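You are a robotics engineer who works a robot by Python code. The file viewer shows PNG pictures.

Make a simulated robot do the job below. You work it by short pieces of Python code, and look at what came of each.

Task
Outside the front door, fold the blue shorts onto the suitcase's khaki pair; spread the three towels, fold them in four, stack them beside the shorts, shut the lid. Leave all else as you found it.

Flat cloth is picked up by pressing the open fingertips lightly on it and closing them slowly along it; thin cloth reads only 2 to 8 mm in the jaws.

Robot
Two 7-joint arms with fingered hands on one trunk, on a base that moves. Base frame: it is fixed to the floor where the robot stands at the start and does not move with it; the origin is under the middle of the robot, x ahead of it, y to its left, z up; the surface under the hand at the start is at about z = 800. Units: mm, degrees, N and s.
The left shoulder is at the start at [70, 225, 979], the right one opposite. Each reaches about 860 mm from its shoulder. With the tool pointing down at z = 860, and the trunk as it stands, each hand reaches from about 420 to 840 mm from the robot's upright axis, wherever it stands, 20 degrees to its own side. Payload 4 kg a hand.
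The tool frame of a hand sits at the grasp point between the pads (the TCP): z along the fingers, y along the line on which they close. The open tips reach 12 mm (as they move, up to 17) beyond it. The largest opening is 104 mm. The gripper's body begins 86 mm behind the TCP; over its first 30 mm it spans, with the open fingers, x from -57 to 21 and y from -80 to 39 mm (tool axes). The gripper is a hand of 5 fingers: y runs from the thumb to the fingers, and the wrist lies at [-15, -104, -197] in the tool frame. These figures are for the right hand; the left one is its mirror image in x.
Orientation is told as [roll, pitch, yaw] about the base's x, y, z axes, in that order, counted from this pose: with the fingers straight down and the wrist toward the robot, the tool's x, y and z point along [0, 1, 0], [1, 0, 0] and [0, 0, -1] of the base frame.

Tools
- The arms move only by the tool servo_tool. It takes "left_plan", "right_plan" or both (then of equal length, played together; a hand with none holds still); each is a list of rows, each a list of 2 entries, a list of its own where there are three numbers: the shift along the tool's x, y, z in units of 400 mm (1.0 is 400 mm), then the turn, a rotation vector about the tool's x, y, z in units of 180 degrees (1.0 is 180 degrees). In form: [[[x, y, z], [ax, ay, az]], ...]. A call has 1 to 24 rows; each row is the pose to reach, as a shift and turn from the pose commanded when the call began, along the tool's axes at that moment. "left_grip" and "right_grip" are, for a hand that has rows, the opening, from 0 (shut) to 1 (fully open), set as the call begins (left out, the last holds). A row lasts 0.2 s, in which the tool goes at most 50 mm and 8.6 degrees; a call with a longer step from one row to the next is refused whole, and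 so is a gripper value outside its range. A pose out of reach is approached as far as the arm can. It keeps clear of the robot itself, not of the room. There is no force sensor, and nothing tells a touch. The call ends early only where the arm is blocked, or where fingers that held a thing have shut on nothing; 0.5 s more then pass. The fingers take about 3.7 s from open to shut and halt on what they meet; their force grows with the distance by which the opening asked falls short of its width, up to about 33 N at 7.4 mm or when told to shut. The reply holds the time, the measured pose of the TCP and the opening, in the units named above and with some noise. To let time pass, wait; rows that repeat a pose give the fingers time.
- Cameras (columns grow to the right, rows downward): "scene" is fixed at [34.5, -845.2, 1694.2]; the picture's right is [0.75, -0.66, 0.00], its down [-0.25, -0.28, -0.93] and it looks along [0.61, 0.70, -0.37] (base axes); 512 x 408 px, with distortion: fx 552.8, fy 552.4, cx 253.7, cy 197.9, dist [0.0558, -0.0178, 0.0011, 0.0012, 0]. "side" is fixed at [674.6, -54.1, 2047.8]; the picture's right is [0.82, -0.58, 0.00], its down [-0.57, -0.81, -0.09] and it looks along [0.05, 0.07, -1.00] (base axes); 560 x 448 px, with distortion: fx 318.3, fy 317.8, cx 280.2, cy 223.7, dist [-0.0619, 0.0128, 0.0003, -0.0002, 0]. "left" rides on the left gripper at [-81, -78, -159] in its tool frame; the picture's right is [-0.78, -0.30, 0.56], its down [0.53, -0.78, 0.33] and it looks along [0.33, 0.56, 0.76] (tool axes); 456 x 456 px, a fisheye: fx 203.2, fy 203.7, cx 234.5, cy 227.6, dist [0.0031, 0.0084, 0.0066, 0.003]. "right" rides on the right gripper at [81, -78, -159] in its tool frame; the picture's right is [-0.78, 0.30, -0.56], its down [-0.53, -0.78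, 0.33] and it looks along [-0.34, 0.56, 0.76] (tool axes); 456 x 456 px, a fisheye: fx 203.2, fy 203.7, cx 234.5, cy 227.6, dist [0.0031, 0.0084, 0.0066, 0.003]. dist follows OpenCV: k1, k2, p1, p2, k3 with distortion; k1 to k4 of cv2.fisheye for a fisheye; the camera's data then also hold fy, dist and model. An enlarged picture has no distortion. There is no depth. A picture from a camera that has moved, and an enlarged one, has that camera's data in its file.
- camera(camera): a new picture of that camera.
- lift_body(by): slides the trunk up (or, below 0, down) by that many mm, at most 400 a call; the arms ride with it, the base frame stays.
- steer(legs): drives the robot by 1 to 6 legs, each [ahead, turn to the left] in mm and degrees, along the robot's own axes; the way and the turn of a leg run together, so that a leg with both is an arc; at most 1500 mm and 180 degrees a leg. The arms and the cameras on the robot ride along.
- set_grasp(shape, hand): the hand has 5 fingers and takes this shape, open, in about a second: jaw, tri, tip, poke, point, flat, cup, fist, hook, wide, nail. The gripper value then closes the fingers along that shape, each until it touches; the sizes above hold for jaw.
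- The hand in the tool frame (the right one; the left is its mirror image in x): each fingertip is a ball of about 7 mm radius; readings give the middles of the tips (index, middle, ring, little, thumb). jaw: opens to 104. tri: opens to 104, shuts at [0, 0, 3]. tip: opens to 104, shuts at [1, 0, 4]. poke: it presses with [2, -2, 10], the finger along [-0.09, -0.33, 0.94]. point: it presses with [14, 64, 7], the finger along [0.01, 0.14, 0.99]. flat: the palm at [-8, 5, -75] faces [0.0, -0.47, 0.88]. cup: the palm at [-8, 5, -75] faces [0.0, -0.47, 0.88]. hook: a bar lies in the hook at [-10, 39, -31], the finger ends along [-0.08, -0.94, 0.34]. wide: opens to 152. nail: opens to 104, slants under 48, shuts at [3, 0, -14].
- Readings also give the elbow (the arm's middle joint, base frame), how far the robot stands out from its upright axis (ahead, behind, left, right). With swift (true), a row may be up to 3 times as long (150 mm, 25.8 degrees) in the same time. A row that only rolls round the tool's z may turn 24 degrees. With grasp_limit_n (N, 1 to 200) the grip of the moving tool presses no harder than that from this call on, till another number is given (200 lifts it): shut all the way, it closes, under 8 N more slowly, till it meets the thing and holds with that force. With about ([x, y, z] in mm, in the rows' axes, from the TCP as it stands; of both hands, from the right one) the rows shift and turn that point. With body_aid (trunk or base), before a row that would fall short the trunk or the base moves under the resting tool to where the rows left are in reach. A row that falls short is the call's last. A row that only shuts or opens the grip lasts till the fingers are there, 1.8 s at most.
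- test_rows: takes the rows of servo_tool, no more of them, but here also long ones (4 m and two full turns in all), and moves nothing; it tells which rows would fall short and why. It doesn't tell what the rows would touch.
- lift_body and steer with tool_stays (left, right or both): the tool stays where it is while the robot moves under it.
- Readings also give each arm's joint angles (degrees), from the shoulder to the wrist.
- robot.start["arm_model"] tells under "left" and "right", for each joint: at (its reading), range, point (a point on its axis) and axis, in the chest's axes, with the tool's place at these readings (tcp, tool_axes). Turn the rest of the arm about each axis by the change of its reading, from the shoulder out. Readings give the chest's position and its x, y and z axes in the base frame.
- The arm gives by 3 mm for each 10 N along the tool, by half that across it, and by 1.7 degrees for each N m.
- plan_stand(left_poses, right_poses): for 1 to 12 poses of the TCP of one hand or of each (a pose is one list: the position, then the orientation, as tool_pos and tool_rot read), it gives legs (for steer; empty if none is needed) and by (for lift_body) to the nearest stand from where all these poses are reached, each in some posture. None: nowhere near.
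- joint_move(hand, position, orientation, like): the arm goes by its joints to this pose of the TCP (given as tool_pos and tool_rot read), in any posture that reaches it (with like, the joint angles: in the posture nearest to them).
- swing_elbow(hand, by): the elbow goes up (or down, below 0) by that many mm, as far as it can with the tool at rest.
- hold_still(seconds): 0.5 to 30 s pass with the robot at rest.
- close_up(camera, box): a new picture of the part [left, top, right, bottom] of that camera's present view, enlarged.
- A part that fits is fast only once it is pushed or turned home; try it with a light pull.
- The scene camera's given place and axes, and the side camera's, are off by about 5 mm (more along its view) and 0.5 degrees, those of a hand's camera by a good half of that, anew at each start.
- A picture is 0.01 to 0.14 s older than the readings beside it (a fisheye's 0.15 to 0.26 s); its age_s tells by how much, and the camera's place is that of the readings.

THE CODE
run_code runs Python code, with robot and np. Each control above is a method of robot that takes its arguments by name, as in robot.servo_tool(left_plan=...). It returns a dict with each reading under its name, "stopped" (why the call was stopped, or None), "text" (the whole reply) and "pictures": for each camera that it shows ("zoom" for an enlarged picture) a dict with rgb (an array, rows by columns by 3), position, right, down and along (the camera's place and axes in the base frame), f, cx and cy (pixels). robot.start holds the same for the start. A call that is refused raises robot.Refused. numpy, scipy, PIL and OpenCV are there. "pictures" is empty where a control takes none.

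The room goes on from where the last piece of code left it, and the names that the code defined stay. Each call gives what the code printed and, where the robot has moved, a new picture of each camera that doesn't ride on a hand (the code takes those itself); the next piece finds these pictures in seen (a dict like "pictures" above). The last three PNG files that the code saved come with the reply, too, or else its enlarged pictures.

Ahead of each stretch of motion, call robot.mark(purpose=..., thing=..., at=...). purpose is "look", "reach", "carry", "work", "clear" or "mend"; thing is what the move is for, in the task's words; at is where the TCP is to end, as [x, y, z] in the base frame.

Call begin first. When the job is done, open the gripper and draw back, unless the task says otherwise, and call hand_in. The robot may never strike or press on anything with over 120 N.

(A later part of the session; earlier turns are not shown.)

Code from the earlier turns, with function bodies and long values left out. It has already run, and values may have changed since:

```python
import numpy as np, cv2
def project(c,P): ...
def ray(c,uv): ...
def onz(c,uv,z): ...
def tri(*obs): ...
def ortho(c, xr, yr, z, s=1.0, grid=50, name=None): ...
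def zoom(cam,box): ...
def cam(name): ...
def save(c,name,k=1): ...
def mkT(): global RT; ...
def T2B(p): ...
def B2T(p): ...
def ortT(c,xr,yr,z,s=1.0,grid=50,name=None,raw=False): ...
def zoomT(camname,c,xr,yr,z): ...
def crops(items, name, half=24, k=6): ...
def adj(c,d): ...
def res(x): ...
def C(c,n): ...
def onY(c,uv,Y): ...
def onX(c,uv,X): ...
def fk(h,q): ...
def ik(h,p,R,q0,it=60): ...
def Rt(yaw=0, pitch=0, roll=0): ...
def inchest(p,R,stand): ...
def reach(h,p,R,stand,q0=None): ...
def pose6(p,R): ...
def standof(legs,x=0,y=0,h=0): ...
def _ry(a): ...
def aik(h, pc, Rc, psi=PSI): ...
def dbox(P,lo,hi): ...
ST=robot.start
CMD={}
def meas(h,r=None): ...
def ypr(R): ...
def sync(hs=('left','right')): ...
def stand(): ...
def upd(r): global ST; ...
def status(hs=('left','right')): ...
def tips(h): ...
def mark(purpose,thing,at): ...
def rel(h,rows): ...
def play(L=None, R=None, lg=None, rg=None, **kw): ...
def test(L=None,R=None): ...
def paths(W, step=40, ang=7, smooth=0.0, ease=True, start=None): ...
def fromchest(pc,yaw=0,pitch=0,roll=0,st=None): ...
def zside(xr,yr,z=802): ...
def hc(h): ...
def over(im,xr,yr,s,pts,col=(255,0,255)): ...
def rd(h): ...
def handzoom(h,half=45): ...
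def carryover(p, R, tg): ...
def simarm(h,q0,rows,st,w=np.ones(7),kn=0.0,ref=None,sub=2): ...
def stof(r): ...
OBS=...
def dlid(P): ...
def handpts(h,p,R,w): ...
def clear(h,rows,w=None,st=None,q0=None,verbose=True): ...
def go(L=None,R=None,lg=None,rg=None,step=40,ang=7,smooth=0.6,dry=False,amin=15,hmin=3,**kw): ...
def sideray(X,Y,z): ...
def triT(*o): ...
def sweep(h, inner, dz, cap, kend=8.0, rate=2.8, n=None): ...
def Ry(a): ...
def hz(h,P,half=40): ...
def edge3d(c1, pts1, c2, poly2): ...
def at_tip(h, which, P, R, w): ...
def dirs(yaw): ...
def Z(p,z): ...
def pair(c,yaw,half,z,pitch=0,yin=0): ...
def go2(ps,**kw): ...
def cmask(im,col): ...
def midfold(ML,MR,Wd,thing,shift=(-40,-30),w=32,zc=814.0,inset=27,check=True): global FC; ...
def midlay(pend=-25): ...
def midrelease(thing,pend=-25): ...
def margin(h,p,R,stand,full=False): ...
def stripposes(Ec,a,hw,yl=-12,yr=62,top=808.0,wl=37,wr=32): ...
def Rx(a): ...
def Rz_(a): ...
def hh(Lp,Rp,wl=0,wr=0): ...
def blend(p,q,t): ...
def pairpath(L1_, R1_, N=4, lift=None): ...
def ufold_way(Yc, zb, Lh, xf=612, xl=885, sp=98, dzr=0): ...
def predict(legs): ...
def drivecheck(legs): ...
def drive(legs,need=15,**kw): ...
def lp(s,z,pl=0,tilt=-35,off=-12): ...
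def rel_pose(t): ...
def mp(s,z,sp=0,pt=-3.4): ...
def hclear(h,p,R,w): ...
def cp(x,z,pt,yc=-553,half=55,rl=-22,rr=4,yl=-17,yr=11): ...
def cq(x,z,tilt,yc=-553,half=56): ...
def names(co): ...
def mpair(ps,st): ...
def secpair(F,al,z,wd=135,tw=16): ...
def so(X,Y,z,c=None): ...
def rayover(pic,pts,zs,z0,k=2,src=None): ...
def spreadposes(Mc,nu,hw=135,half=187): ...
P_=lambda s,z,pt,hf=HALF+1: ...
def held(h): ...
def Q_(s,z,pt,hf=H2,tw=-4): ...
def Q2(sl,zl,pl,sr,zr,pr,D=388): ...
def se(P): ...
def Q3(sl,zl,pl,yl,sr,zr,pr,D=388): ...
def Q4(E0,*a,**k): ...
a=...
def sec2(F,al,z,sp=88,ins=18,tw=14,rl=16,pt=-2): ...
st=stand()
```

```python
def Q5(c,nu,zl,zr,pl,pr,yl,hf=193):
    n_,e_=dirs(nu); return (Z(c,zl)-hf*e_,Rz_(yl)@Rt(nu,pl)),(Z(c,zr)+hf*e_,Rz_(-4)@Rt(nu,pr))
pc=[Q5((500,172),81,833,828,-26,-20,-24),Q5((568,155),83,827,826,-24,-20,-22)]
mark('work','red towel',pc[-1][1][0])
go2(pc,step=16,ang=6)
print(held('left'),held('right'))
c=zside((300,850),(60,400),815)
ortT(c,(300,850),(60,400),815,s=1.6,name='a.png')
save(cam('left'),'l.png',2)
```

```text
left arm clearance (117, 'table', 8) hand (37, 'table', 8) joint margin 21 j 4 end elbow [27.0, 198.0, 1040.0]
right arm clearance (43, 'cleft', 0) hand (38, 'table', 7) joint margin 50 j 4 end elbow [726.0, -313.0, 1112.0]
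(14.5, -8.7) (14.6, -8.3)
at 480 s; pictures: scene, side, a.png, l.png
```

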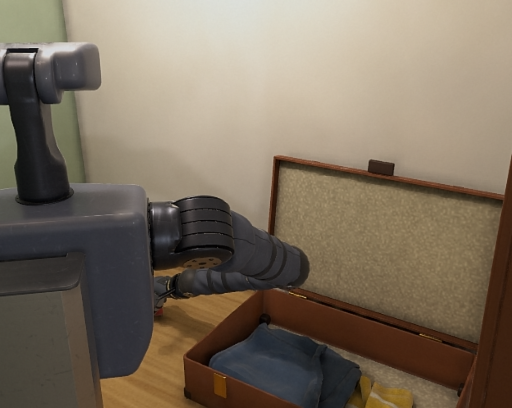

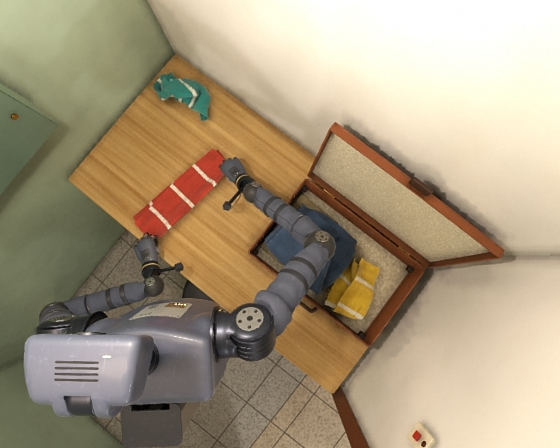

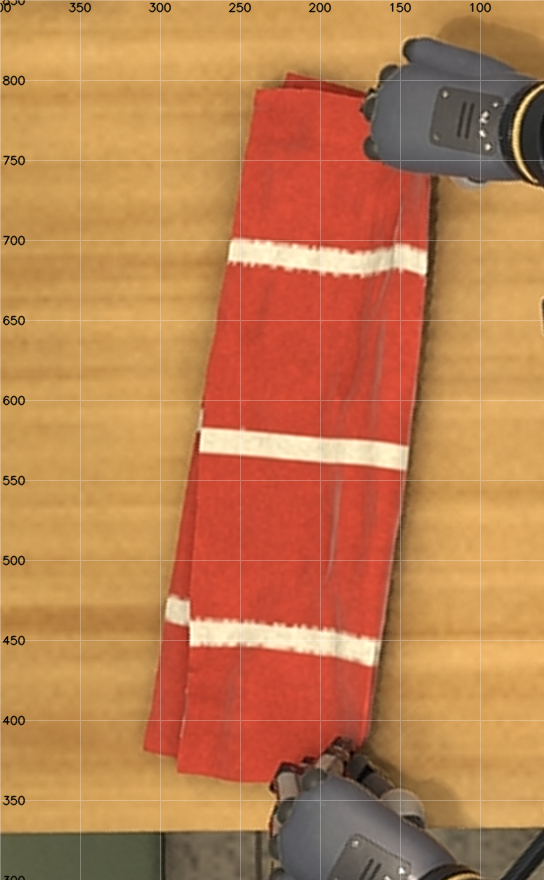

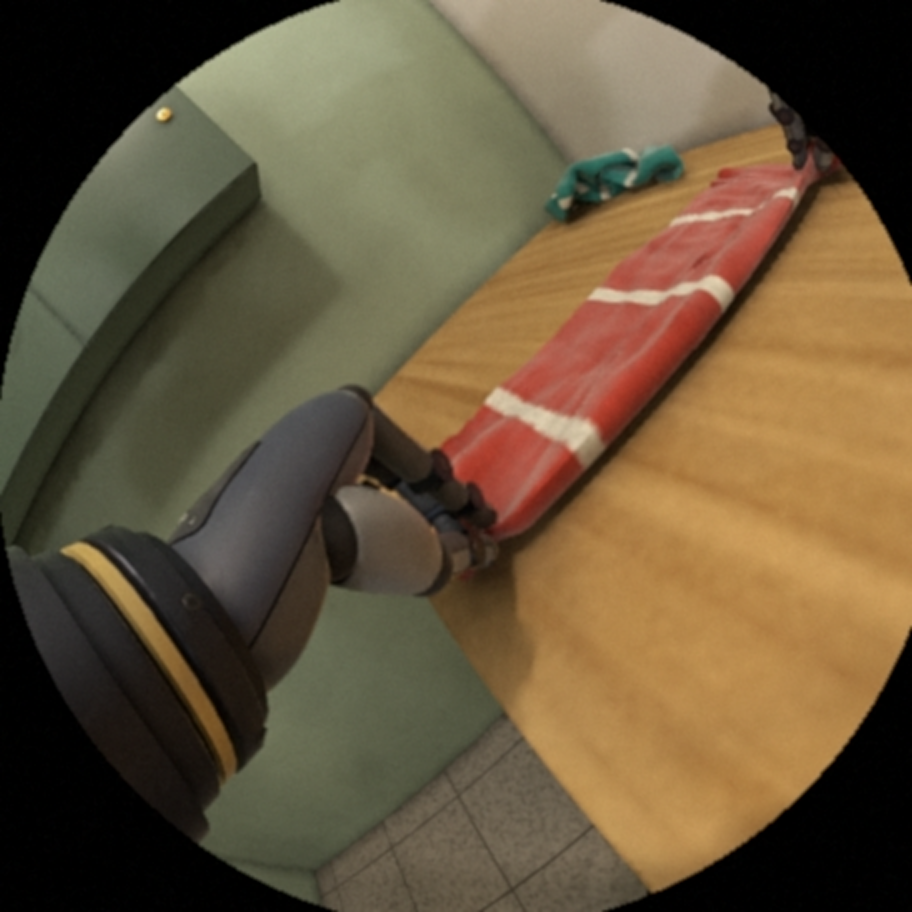

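```python
def letgo(hands,w=28,back=3.0,up=0.6,N=5):
    P={}
    for h in hands:
        p,R=CMD[h]; d=R[:,1].copy(); d[2]=0; d/=np.linalg.norm(d)
        P[h]=[(p-back*i*d+[0,0,up*i],R) for i in range(1,N+1)]
    return play(L=P.get('left'),R=P.get('right'),lg=w if 'left' in P else None,rg=w if 'right' in P else None)
mark('clear','red towel',CMD['right'][0]+[0,0,70])
letgo(['left','right'])
def raised(h,dz,back=0,dp=0):
    p,R=CMD[h]; y,pt,rl=ypr(R); return (p-back*dirs(y)[0]+[0,0,dz],Rt(y,pt+dp,rl))
Lw=[raised('left',28,10,4),(np.array([420,215,905.]),Rt(35,-12,-6))]
Rw=[raised('right',28,8,4),(np.array([705,125,905.]),Rt(55,-10,6))]
go(L=Lw,R=Rw,step=[16,30],ang=8)
c=zside((300,850),(60,400),812)
ortT(c,(300,850),(60,400),812,s=1.6,name='a.png')
save(cam('left'),'l.png',2); save(cam('right'),'r.png',2)
```

```text
left arm clearance (132, 'table', 0) hand (44, 'table', 0) joint margin 9 j 4 end elbow [9.0, 291.0, 1145.0]
right arm clearance (55, 'cleft', 0) hand (46, 'table', 0) joint margin 38 j 4 end elbow [728.0, -307.0, 1114.0]
at 483 s; pictures: scene, side, a.png, l.png, r.png
```

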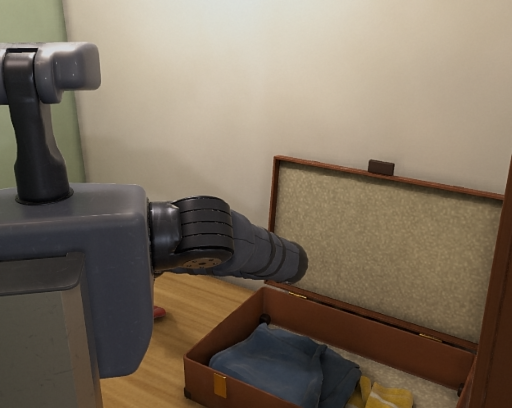

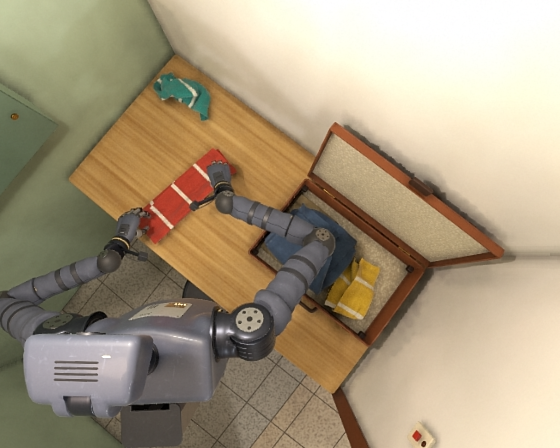

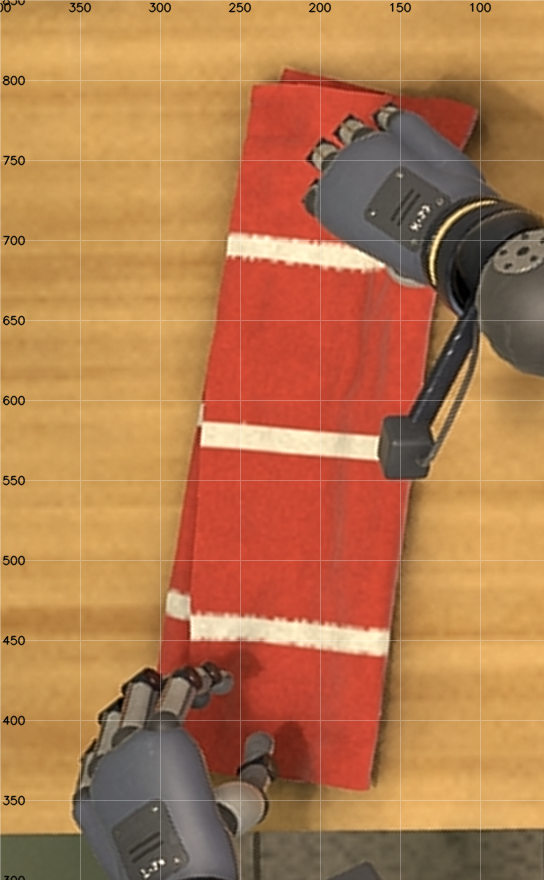

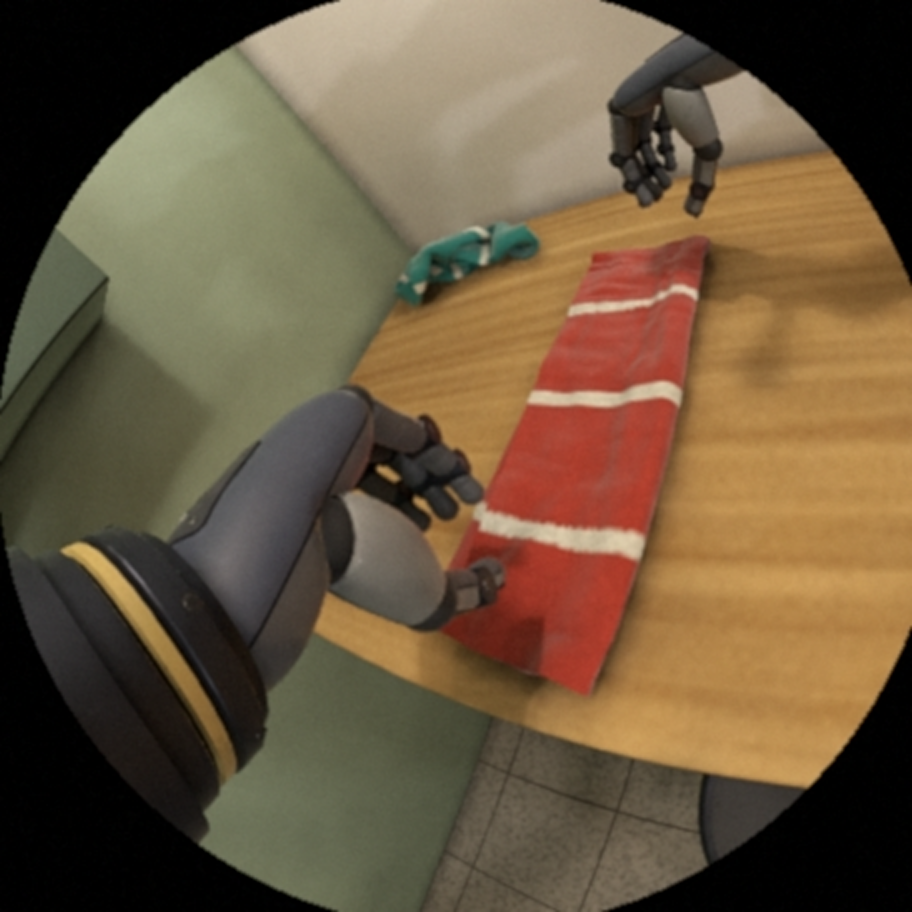

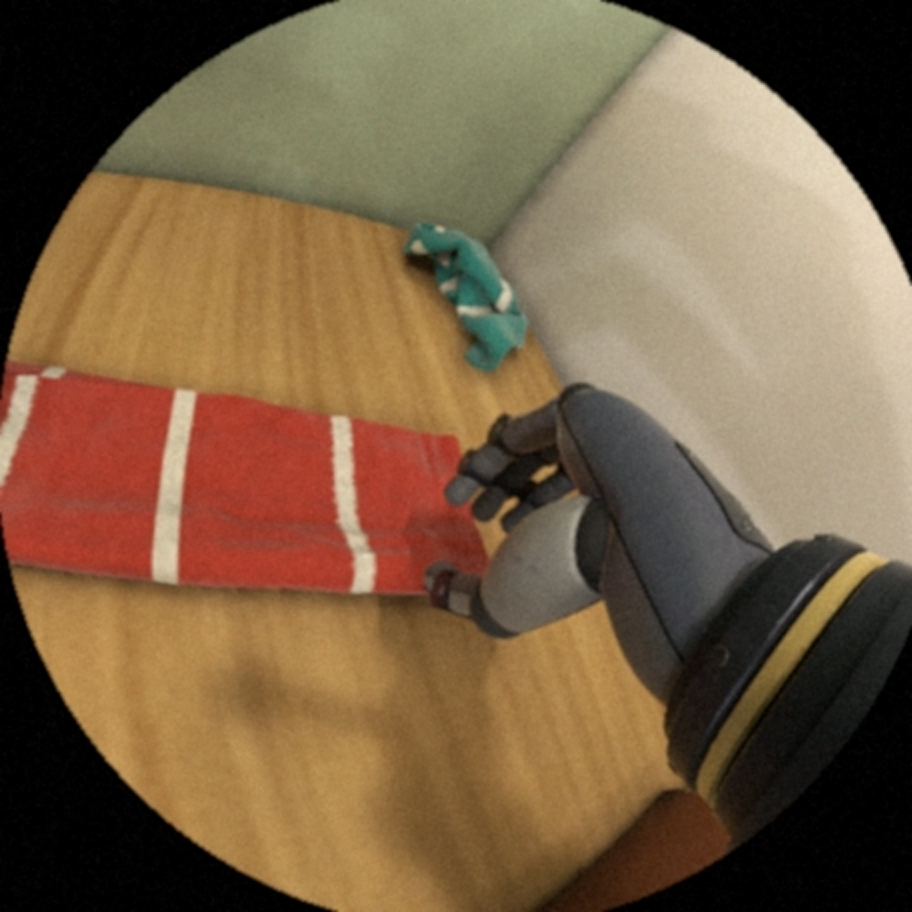

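```python
cl=cam('left'); cr=cam('right')
print(triT((cl,(529/2,398/2)),(cr,(186/2,391/2))), triT((cl,(681/2,396/2)),(cr,(165/2,582/2))))
a=ortT(cl,(500,660),(110,320),809,s=3.2,grid=20); b=ortT(cr,(500,660),(110,320),809,s=3.2,grid=20)
save(np.vstack([a,b]),'a.png')
print(ST['left_fingertips'],ST['left_gripper_width']); print(ST['right_fingertips'],ST['right_gripper_width'])
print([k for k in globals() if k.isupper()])
```

```text
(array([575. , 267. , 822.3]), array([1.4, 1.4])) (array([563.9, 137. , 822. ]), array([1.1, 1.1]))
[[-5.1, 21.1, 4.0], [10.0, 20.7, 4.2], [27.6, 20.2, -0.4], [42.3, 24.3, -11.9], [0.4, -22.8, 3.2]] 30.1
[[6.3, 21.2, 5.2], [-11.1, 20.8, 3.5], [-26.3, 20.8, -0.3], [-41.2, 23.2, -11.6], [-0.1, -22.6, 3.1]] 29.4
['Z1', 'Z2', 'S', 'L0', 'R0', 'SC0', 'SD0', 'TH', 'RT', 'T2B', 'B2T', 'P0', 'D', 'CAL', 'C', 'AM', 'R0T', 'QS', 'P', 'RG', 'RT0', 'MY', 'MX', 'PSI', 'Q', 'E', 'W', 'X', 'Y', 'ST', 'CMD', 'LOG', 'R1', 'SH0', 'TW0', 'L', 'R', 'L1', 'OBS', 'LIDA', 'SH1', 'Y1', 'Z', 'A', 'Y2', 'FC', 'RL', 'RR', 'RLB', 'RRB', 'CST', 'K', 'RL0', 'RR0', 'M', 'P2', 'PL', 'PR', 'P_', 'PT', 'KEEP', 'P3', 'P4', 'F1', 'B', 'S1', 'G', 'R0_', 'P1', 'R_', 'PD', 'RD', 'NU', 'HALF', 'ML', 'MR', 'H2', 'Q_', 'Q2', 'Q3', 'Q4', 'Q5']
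at 483 s; pictures: a.png
```

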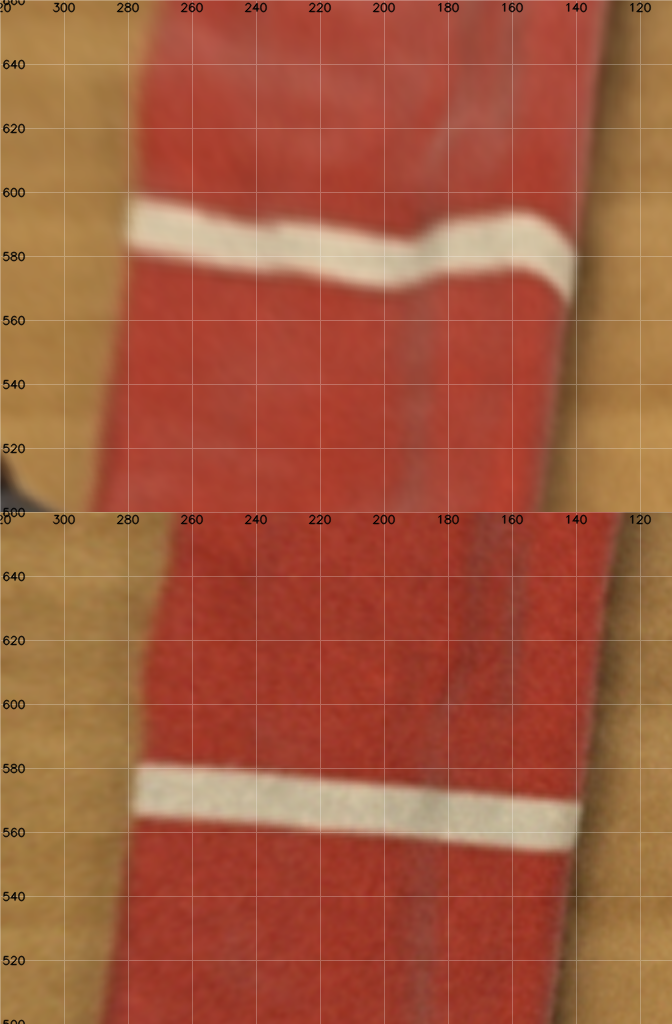

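```python
def level(h,xy,yaw,roll,zt,dth=0.0):
    # pose with the thumb and the lowest of index/middle finger at height zt (tip middles), from the tips as read now
    t=np.array(ST[h+'_fingertips']); best=None
    for pt in np.arange(-8,8,0.1):
        R=Rt(yaw,pt,roll); z=(t@R.T)[:,2]; d=abs(z[:2].min()-z[4]-dth)
        if best is None or d<best[0]: best=(d,pt,R,z)
    _,pt,R,z=best; p=np.array([xy[0],xy[1],zt-z[:2].min()]); print(h,'pitch',round(pt,1),'tcp z',round(p[2],1),'tips z',np.round(z+p[2],1)); return p,R
al=-7.5
Lp=(np.array([579,245,852.]),Rt(al-14,-1,-15)); Rp=(np.array([567,156.5,852.]),Rt(al+14,-1,16))
print(hh(Lp,Rp,65,65))
Lw=[(np.array([520,262,900.]),Rt(0,-5,-12)),Lp]; Rw=[(np.array([610,135,895.]),Rt(22,-4,14)),Rp]
o=paths({'left':Lw,'right':Rw},30,8,0.6); print([hh(a,b,65,65) for a,b in zip(o['left'],o['right'])])
go(L=Lw,R=Rw,lg=65,rg=65,step=30,ang=8,dry=True)
```

```text
12
[166, 140, 115, 93, 73, 53, 31, 15, 12]
left arm clearance (128, 'box', 5) hand (73, 'table', 8) joint margin 12 j 4 end elbow [219.0, 328.0, 1162.0]
right arm clearance (53, 'front', 8) hand (73, 'table', 8) joint margin 20 j 6 end elbow [597.0, -206.0, 1015.0]
ok 9 rows
at 483 s; pictures: scene, side
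```

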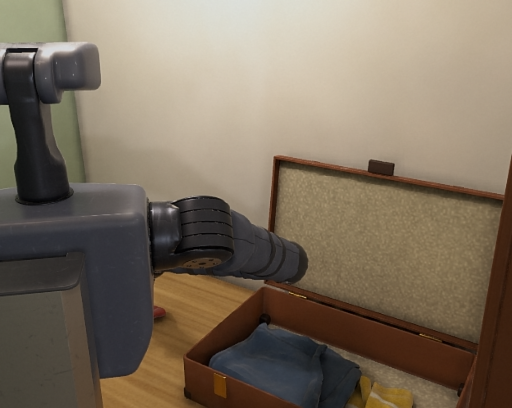

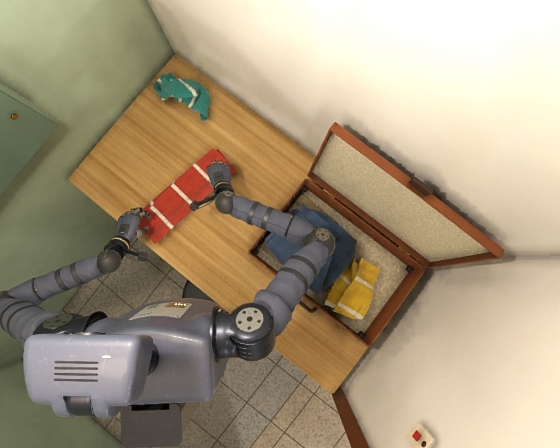

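```python
dz=np.array([0,0,-33.])
go(L=Lw+[(Lp[0]+dz,Lp[1])],R=Rw+[(Rp[0]+dz,Rp[1])],lg=65,rg=65,step=30,ang=8,dry=True)
print(margin('right',Rp[0]+dz,Rp[1],stand(),True)); print(OBS)
```

```text
left arm clearance (128, 'box', 5) hand (40, 'table', 9) joint margin 13 j 4 end elbow [227.0, 317.0, 1143.0]
right arm clearance (45, 'cleft', 9) hand (40, 'table', 9) joint margin 20 j 6 end elbow [590.0, -210.0, 1011.0]
ok 10 rows
(19.5, {'q': [43.0, 9.0, -92.0, 91.0, 4.0, -92.0, 129.0], 'psi': 60, 'ok': [0.0, 115.0], 'E': [644.0, -174.0, 1058.0], 'd': 478, 'cm': 76, 'rm': 83})
{'table': ((328, -740, 760), (1025, 645, 800)), 'front': ((567, -686, 800), (577, -138, 909)), 'back': ((904, -686, 800), (914, -138, 909)), 'cleft': ((567, -147, 800), (914, -137, 909)), 'cright': ((567, -686, 800), (914, -676, 909)), 'wallB': ((1025, -800, 0), (1200, 800, 2500)), 'wallL': ((-950, 645, 0), (1200, 800, 2500)), 'wallR': ((290, -950, 0), (1200, -745, 2500)), 'box': ((0, 533, 1153), (517, 700, 1900))}
at 483 s; pictures: scene, side
```

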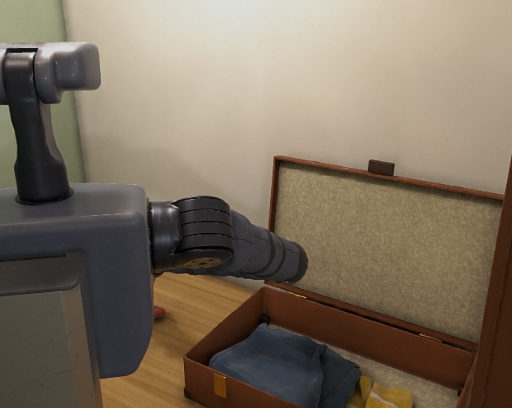

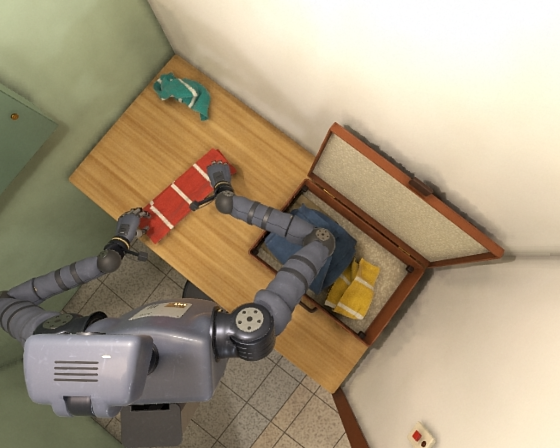

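```python
mark('reach','red towel',Rp[0]+dz)
go(L=Lw,R=Rw,lg=65,rg=65,step=30,ang=8)
status(); print(np.round(tips('left'),1)); print(np.round(tips('right'),1))
Lq=level('left',(579,245),al-14,-15,813.5); Rq=level('right',(567,156.5),al+14,16,812.5)
def over(c,P,col=(0,255,255),r=3,k=2):
    im=cv2.resize(c['rgb'],None,fx=k,fy=k,interpolation=cv2.INTER_CUBIC)
    for uv in project(c,T2B(np.array(P))): cv2.circle(im,(int(uv[0]*k),int(uv[1]*k)),r,col,1,cv2.LINE_AA)
    return im
PP=np.vstack([np.array(ST['left_fingertips'])@Lq[1].T+Lq[0],np.array(ST['right_fingertips'])@Rq[1].T+Rq[0]])
save(over(cam('left'),PP),'l.png'); save(over(cam('right'),PP),'r.png')
```

```text
left arm clearance (128, 'box', 5) hand (73, 'table', 8) joint margin 12 j 4 end elbow [219.0, 328.0, 1162.0]
right arm clearance (53, 'front', 8) hand (73, 'table', 8) joint margin 20 j 6 end elbow [597.0, -206.0, 1015.0]
t 485.8 stand [250.7, -178.9, 42.1, 1297.8]
  left [578.9, 244.2, 852.1] [-21.5, -1.1, -15.1] err [-0.1, -0.8, 0.1] w 62.6 elbow [217.0, 327.0, 1158.0] q [60, 35, -89, 74, 109, -42, -40]
  right [568.4, 156.4, 851.5] [6.7, -1.0, 15.8] err [1.4, -0.1, -0.5] w 63.5 elbow [598.0, -206.0, 1016.0] q [30, 8, -73, 96, -10, -95, 110]
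[[612.5 223.6 850.8]
 [618.6 239.3 846.4]
 [625.9 254.5 844.7]
 [634.7 270.1 853.4]
 [539.6 258.6 848.4]]
[[607.5 167.6 849.9]
 [609.4 150.9 845.6]
 [611.1 134.5 845.5]
 [614.9 117.7 852.2]
 [527.9 152.  848. ]]
left pitch -2.5 tcp z 818.2 tips z [817.8 813.5 811.8 820.6 813.5]
right pitch -2.7 tcp z 817.3 tips z [816.9 812.5 812.3 819.  812.5]
at 486 s; pictures: scene, side, l.png, r.png
```

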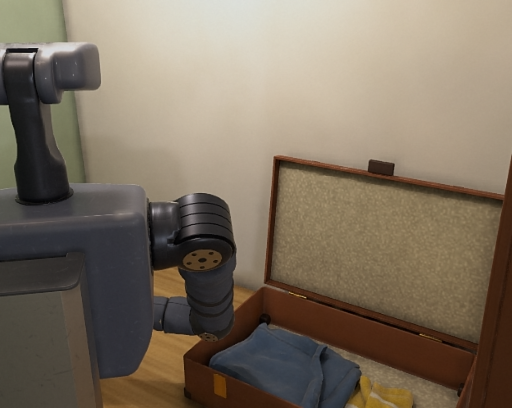

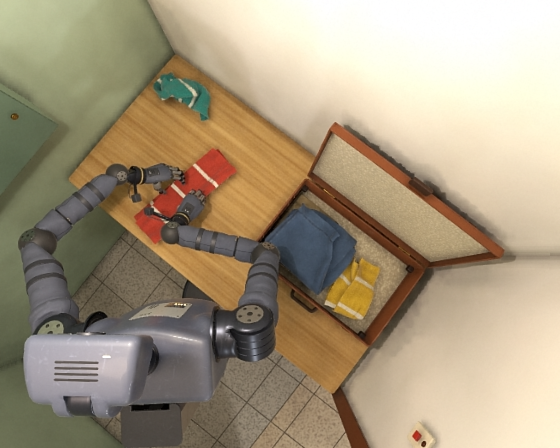

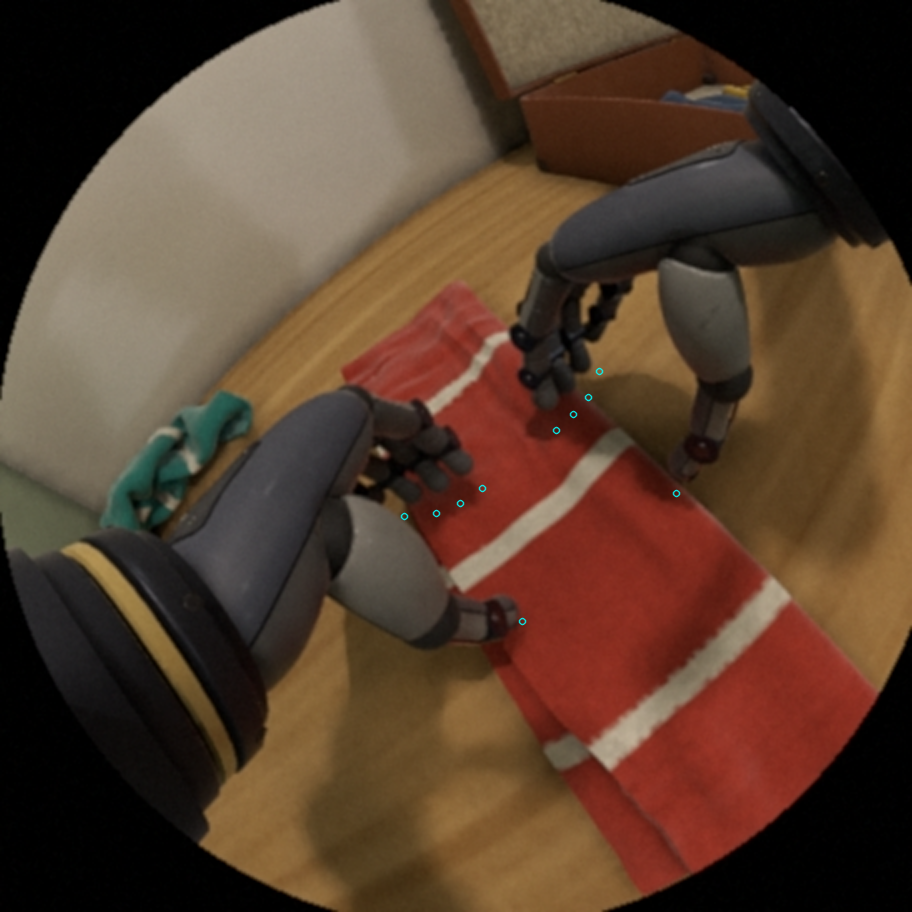

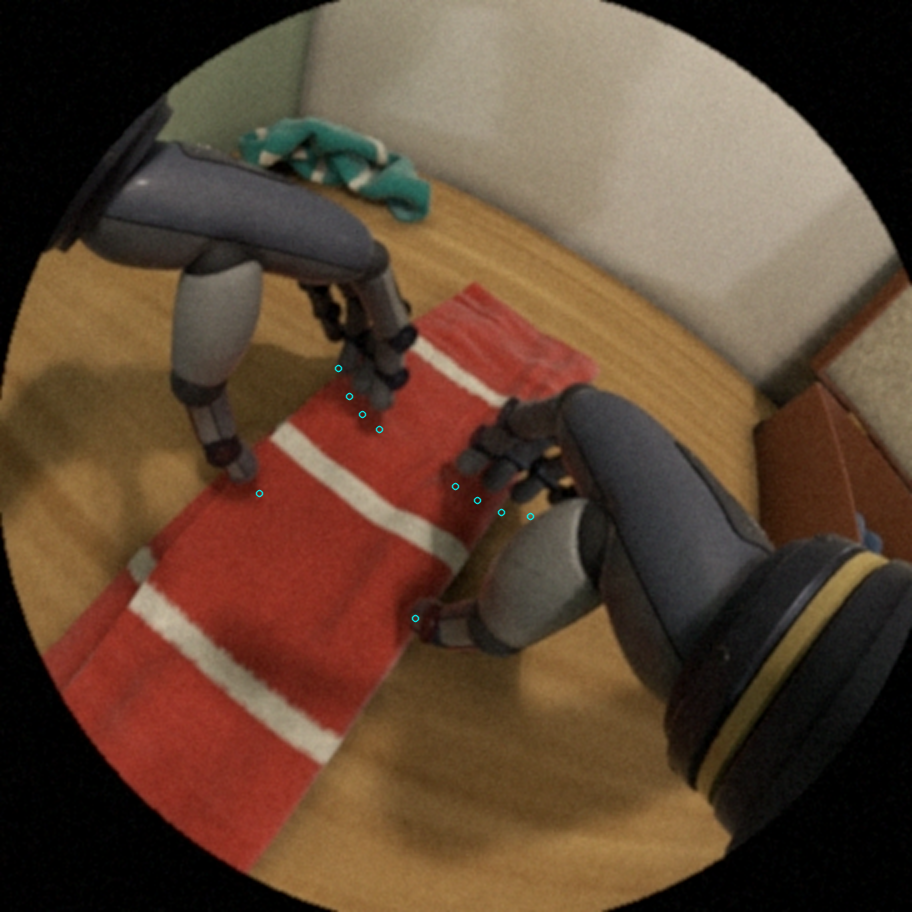

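```python
Lq=level('left',(579,246),al-11,-17,813.5); Rq=level('right',(567.5,159.5),al+10,18,812.5)
print(hh(Lq,Rq,65,65))
for h,q in (('left',Lq),('right',Rq)): print(np.round(np.array(ST[h+'_fingertips'])@q[1].T+q[0],1)[[1,2,4]].tolist())
if hh(Lq,Rq,65,65)>=7:
    go(L=[(Lq[0]+[0,0,12],Lq[1]),Lq],R=[(Rq[0]+[0,0,12],Rq[1]),Rq],step=[12,6],ang=4)
    print(rd('left')); print(rd('right'))
    save(cam('left'),'l.png',2); save(cam('right'),'r.png',2)
```

```text
left pitch -2.8 tcp z 818.4 tips z [818.4 813.5 811.3 819.5 813.5]
right pitch -3.0 tcp z 817.4 tips z [817.5 812.5 811.8 817.9 812.5]
13
[[619.0, 242.9, 813.5], [625.5, 258.4, 811.3], [539.0, 258.3, 813.5]]
[[608.2, 151.3, 812.5], [608.7, 134.9, 811.8], [526.9, 158.2, 812.5]]
left arm clearance (142, 'table', 4) hand (38, 'table', 4) joint margin 51 j 5 end elbow [218.0, 314.0, 1135.0]
right arm clearance (42, 'front', 4) hand (36, 'table', 4) joint margin 20 j 6 end elbow [581.0, -205.0, 1008.0]
l cmdz 818.4 err [0.4, -0.2, 1.7] rot [0.2, 0.2, 0.2] w 62.9 tipz [3.8, 3.6, -0.4, -12.1, 3.0] tipy [38.8, 38.6, -42.0]
r cmdz 817.4 err [1.5, 0.4, 1.2] rot [-0.2, 0.2, 0.0] w 65.1 tipz [4.0, 3.6, -0.8, -11.9, 3.0] tipy [40.1, 40.0, -40.3]
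at 487 s; pictures: scene, side, l.png, r.png
```

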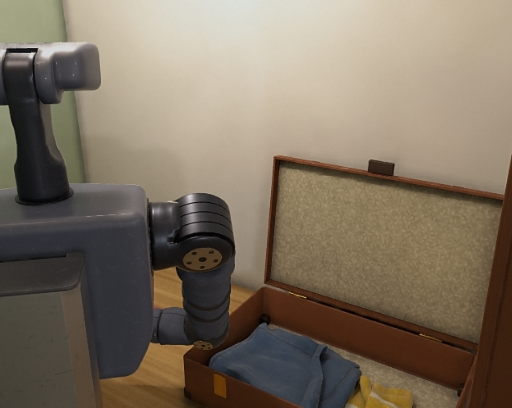

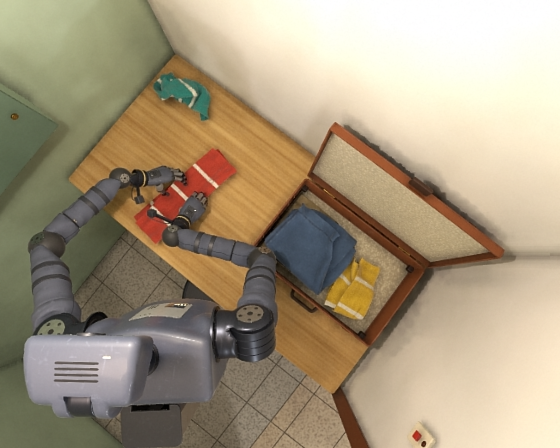

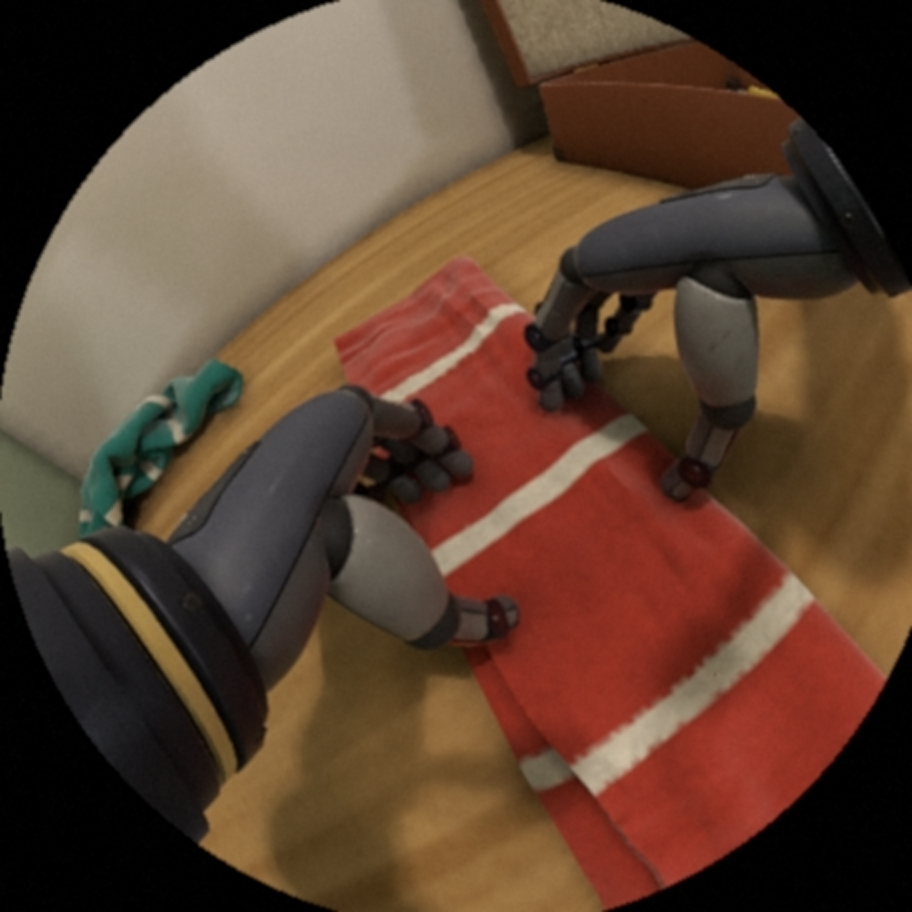

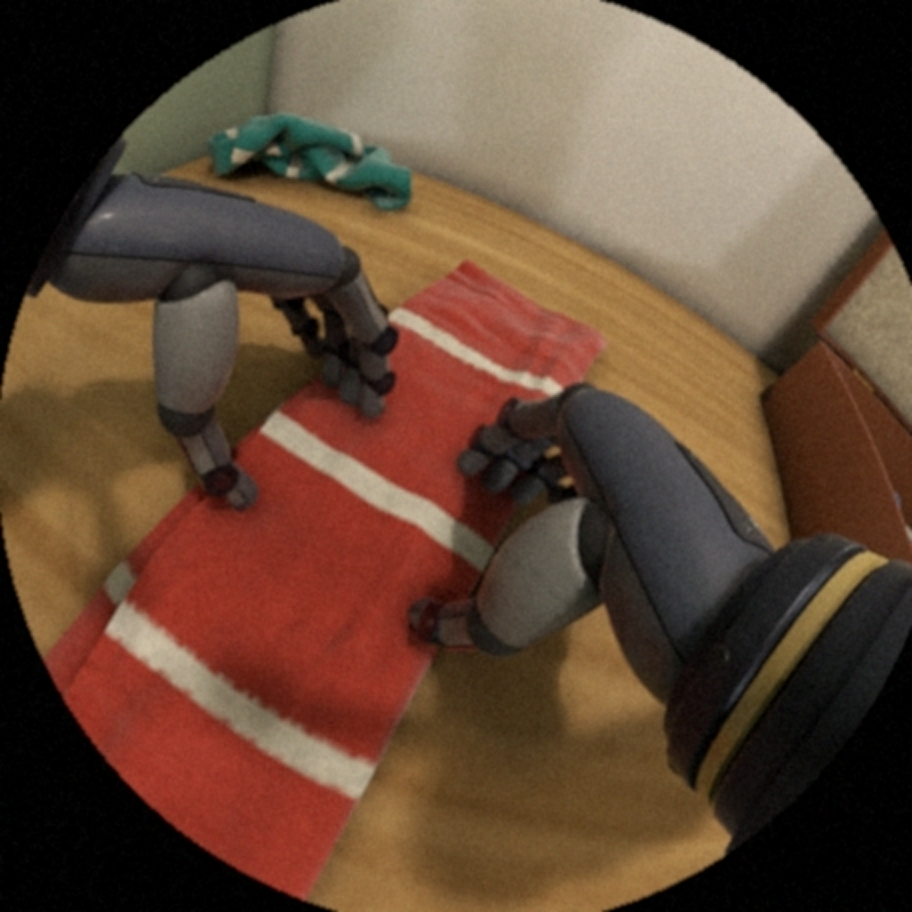

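```python
mark('work','red towel',CMD['right'][0])
play(L=[CMD['left']]*5,R=[CMD['right']]*5,lg=0,rg=0)
print(rd('left')); print(rd('right')); print(held('left'),held('right'))
save(cam('left'),'l.png',2); save(cam('right'),'r.png',2)
```

```text
l cmdz 818.4 err [1.7, -3.3, 3.0] rot [-0.3, -0.0, 0.2] w 0.0 tipz [3.8, 4.8, -0.4, -12.5, 2.7] tipy [2.3, 4.6, -16.1]
r cmdz 817.4 err [0.7, 1.7, 2.2] rot [-0.1, 0.5, -0.1] w 0.0 tipz [5.0, 4.4, -0.4, -12.1, 2.9] tipy [4.0, 8.4, -12.3]
(20.7, -16.1) (20.7, -12.3)
at 491 s; pictures: scene, side, l.png, r.png
```

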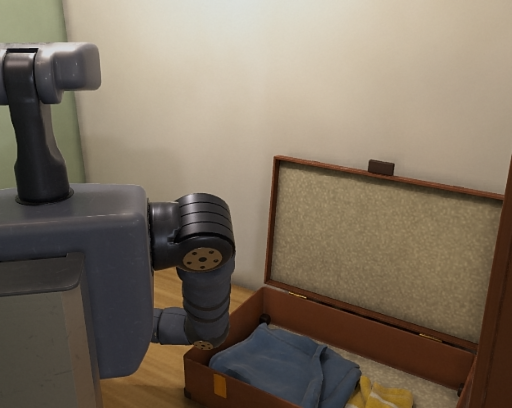

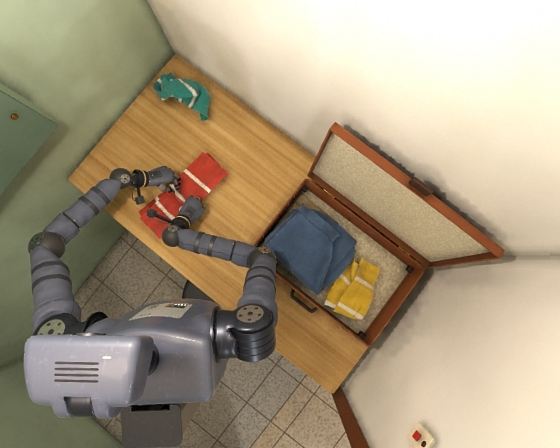

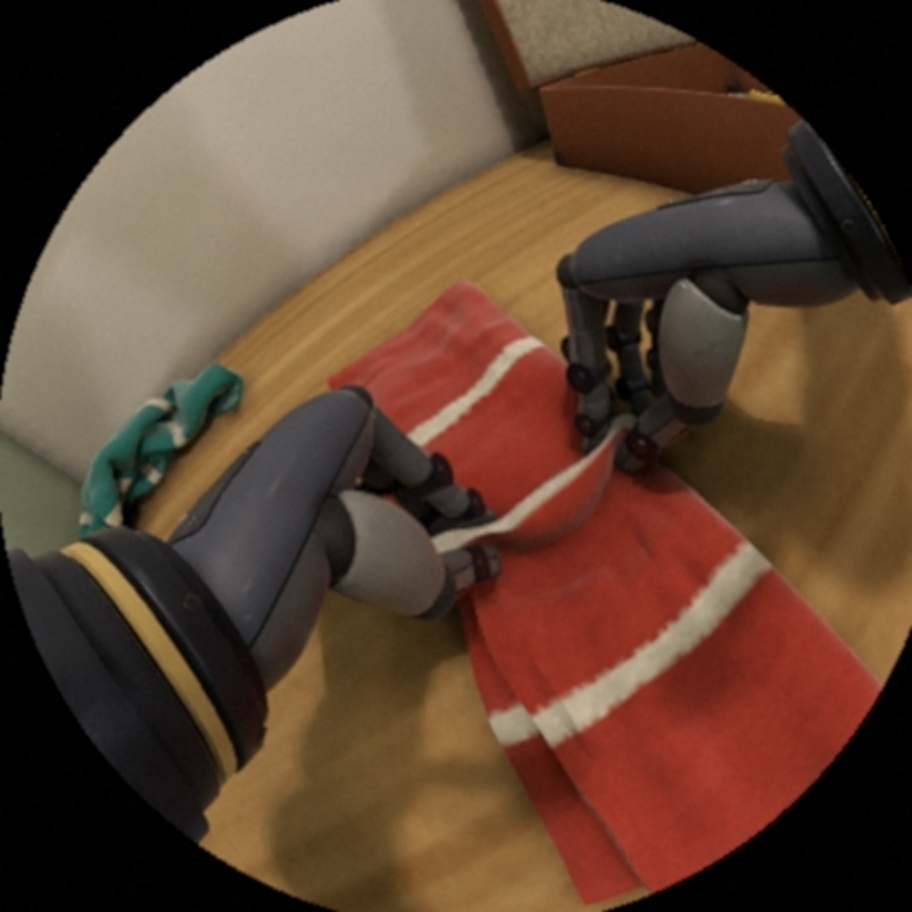

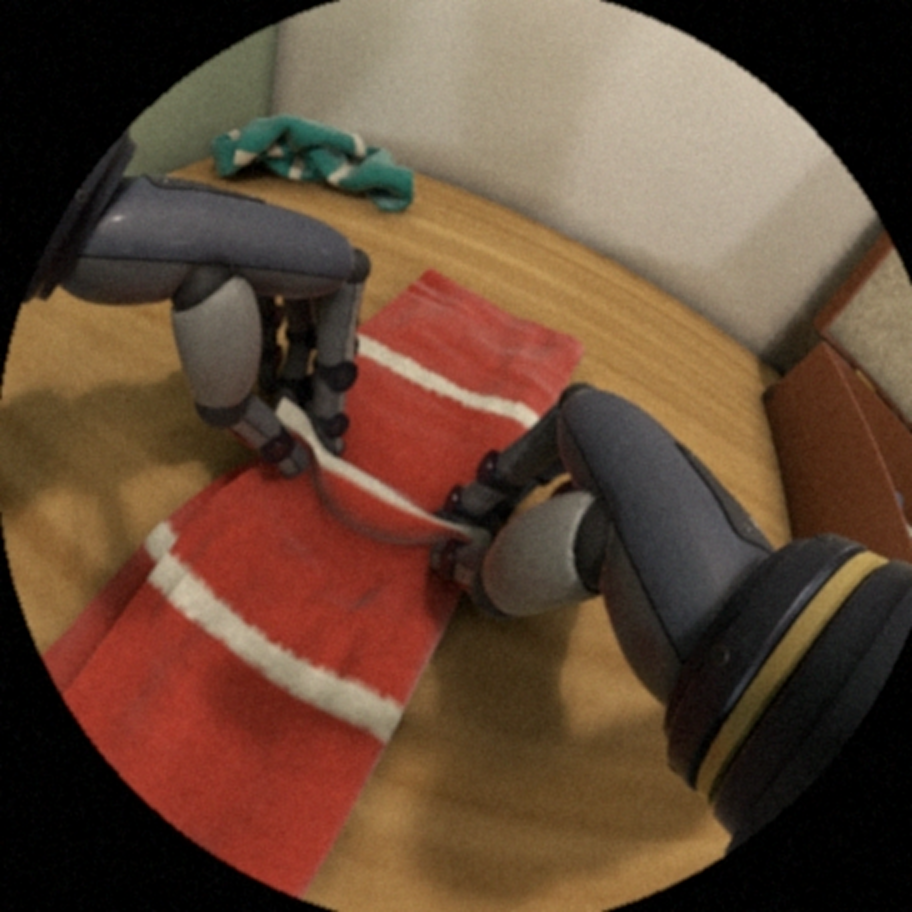

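```python
def rigid(pr,c,al_,z,dpt=0,droll=0,sp=None):
    # the pair pr (as gripped) put with its middle at c, turned to direction al_
    (a,A),(b,B)=pr; m=(a+b)/2; d=b-a; a0=np.degrees(np.arctan2(d[0],-d[1])); sp=sp or np.linalg.norm(d[:2])
    out=[]
    for s_,R in ((-1,A),(1,B)):
        y,pt,rl=ypr(R); out.append((Z(c,z)+s_*sp/2*dirs(al_)[1],Rt(y-a0+al_,pt+dpt,rl+droll)))
    return tuple(out)
GP=(CMD['left'],CMD['right']); cm=(GP[0][0]+GP[1][0])[:2]/2
up=[rigid(GP,cm,-7.5,838),rigid(GP,cm,-7.5,930),rigid(GP,cm+[0,-8],-5,1040)]
mark('carry','red towel',up[-1][1][0])
go2(up,step=[8,20,24],ang=5)
print(held('left'),held('right'))
save(cam('left'),'l.png',2); save(cam('right'),'r.png',2)
c=zside((540,940),(-720,-380),825); ortT(c,(540,940),(-720,-380),825,s=1.8,name='a.png');
```

```text
left arm clearance (119, 'box', 12) hand (42, 'table', 0) joint margin 49 j 4 end elbow [179.0, 359.0, 1247.0]
right arm clearance (42, 'front', 0) hand (41, 'table', 0) joint margin 0 j 6 end elbow [613.0, -148.0, 1052.0]
(18.9, -15.0) (18.8, -12.2)
at 496 s; pictures: scene, side, l.png, r.png, a.png
```

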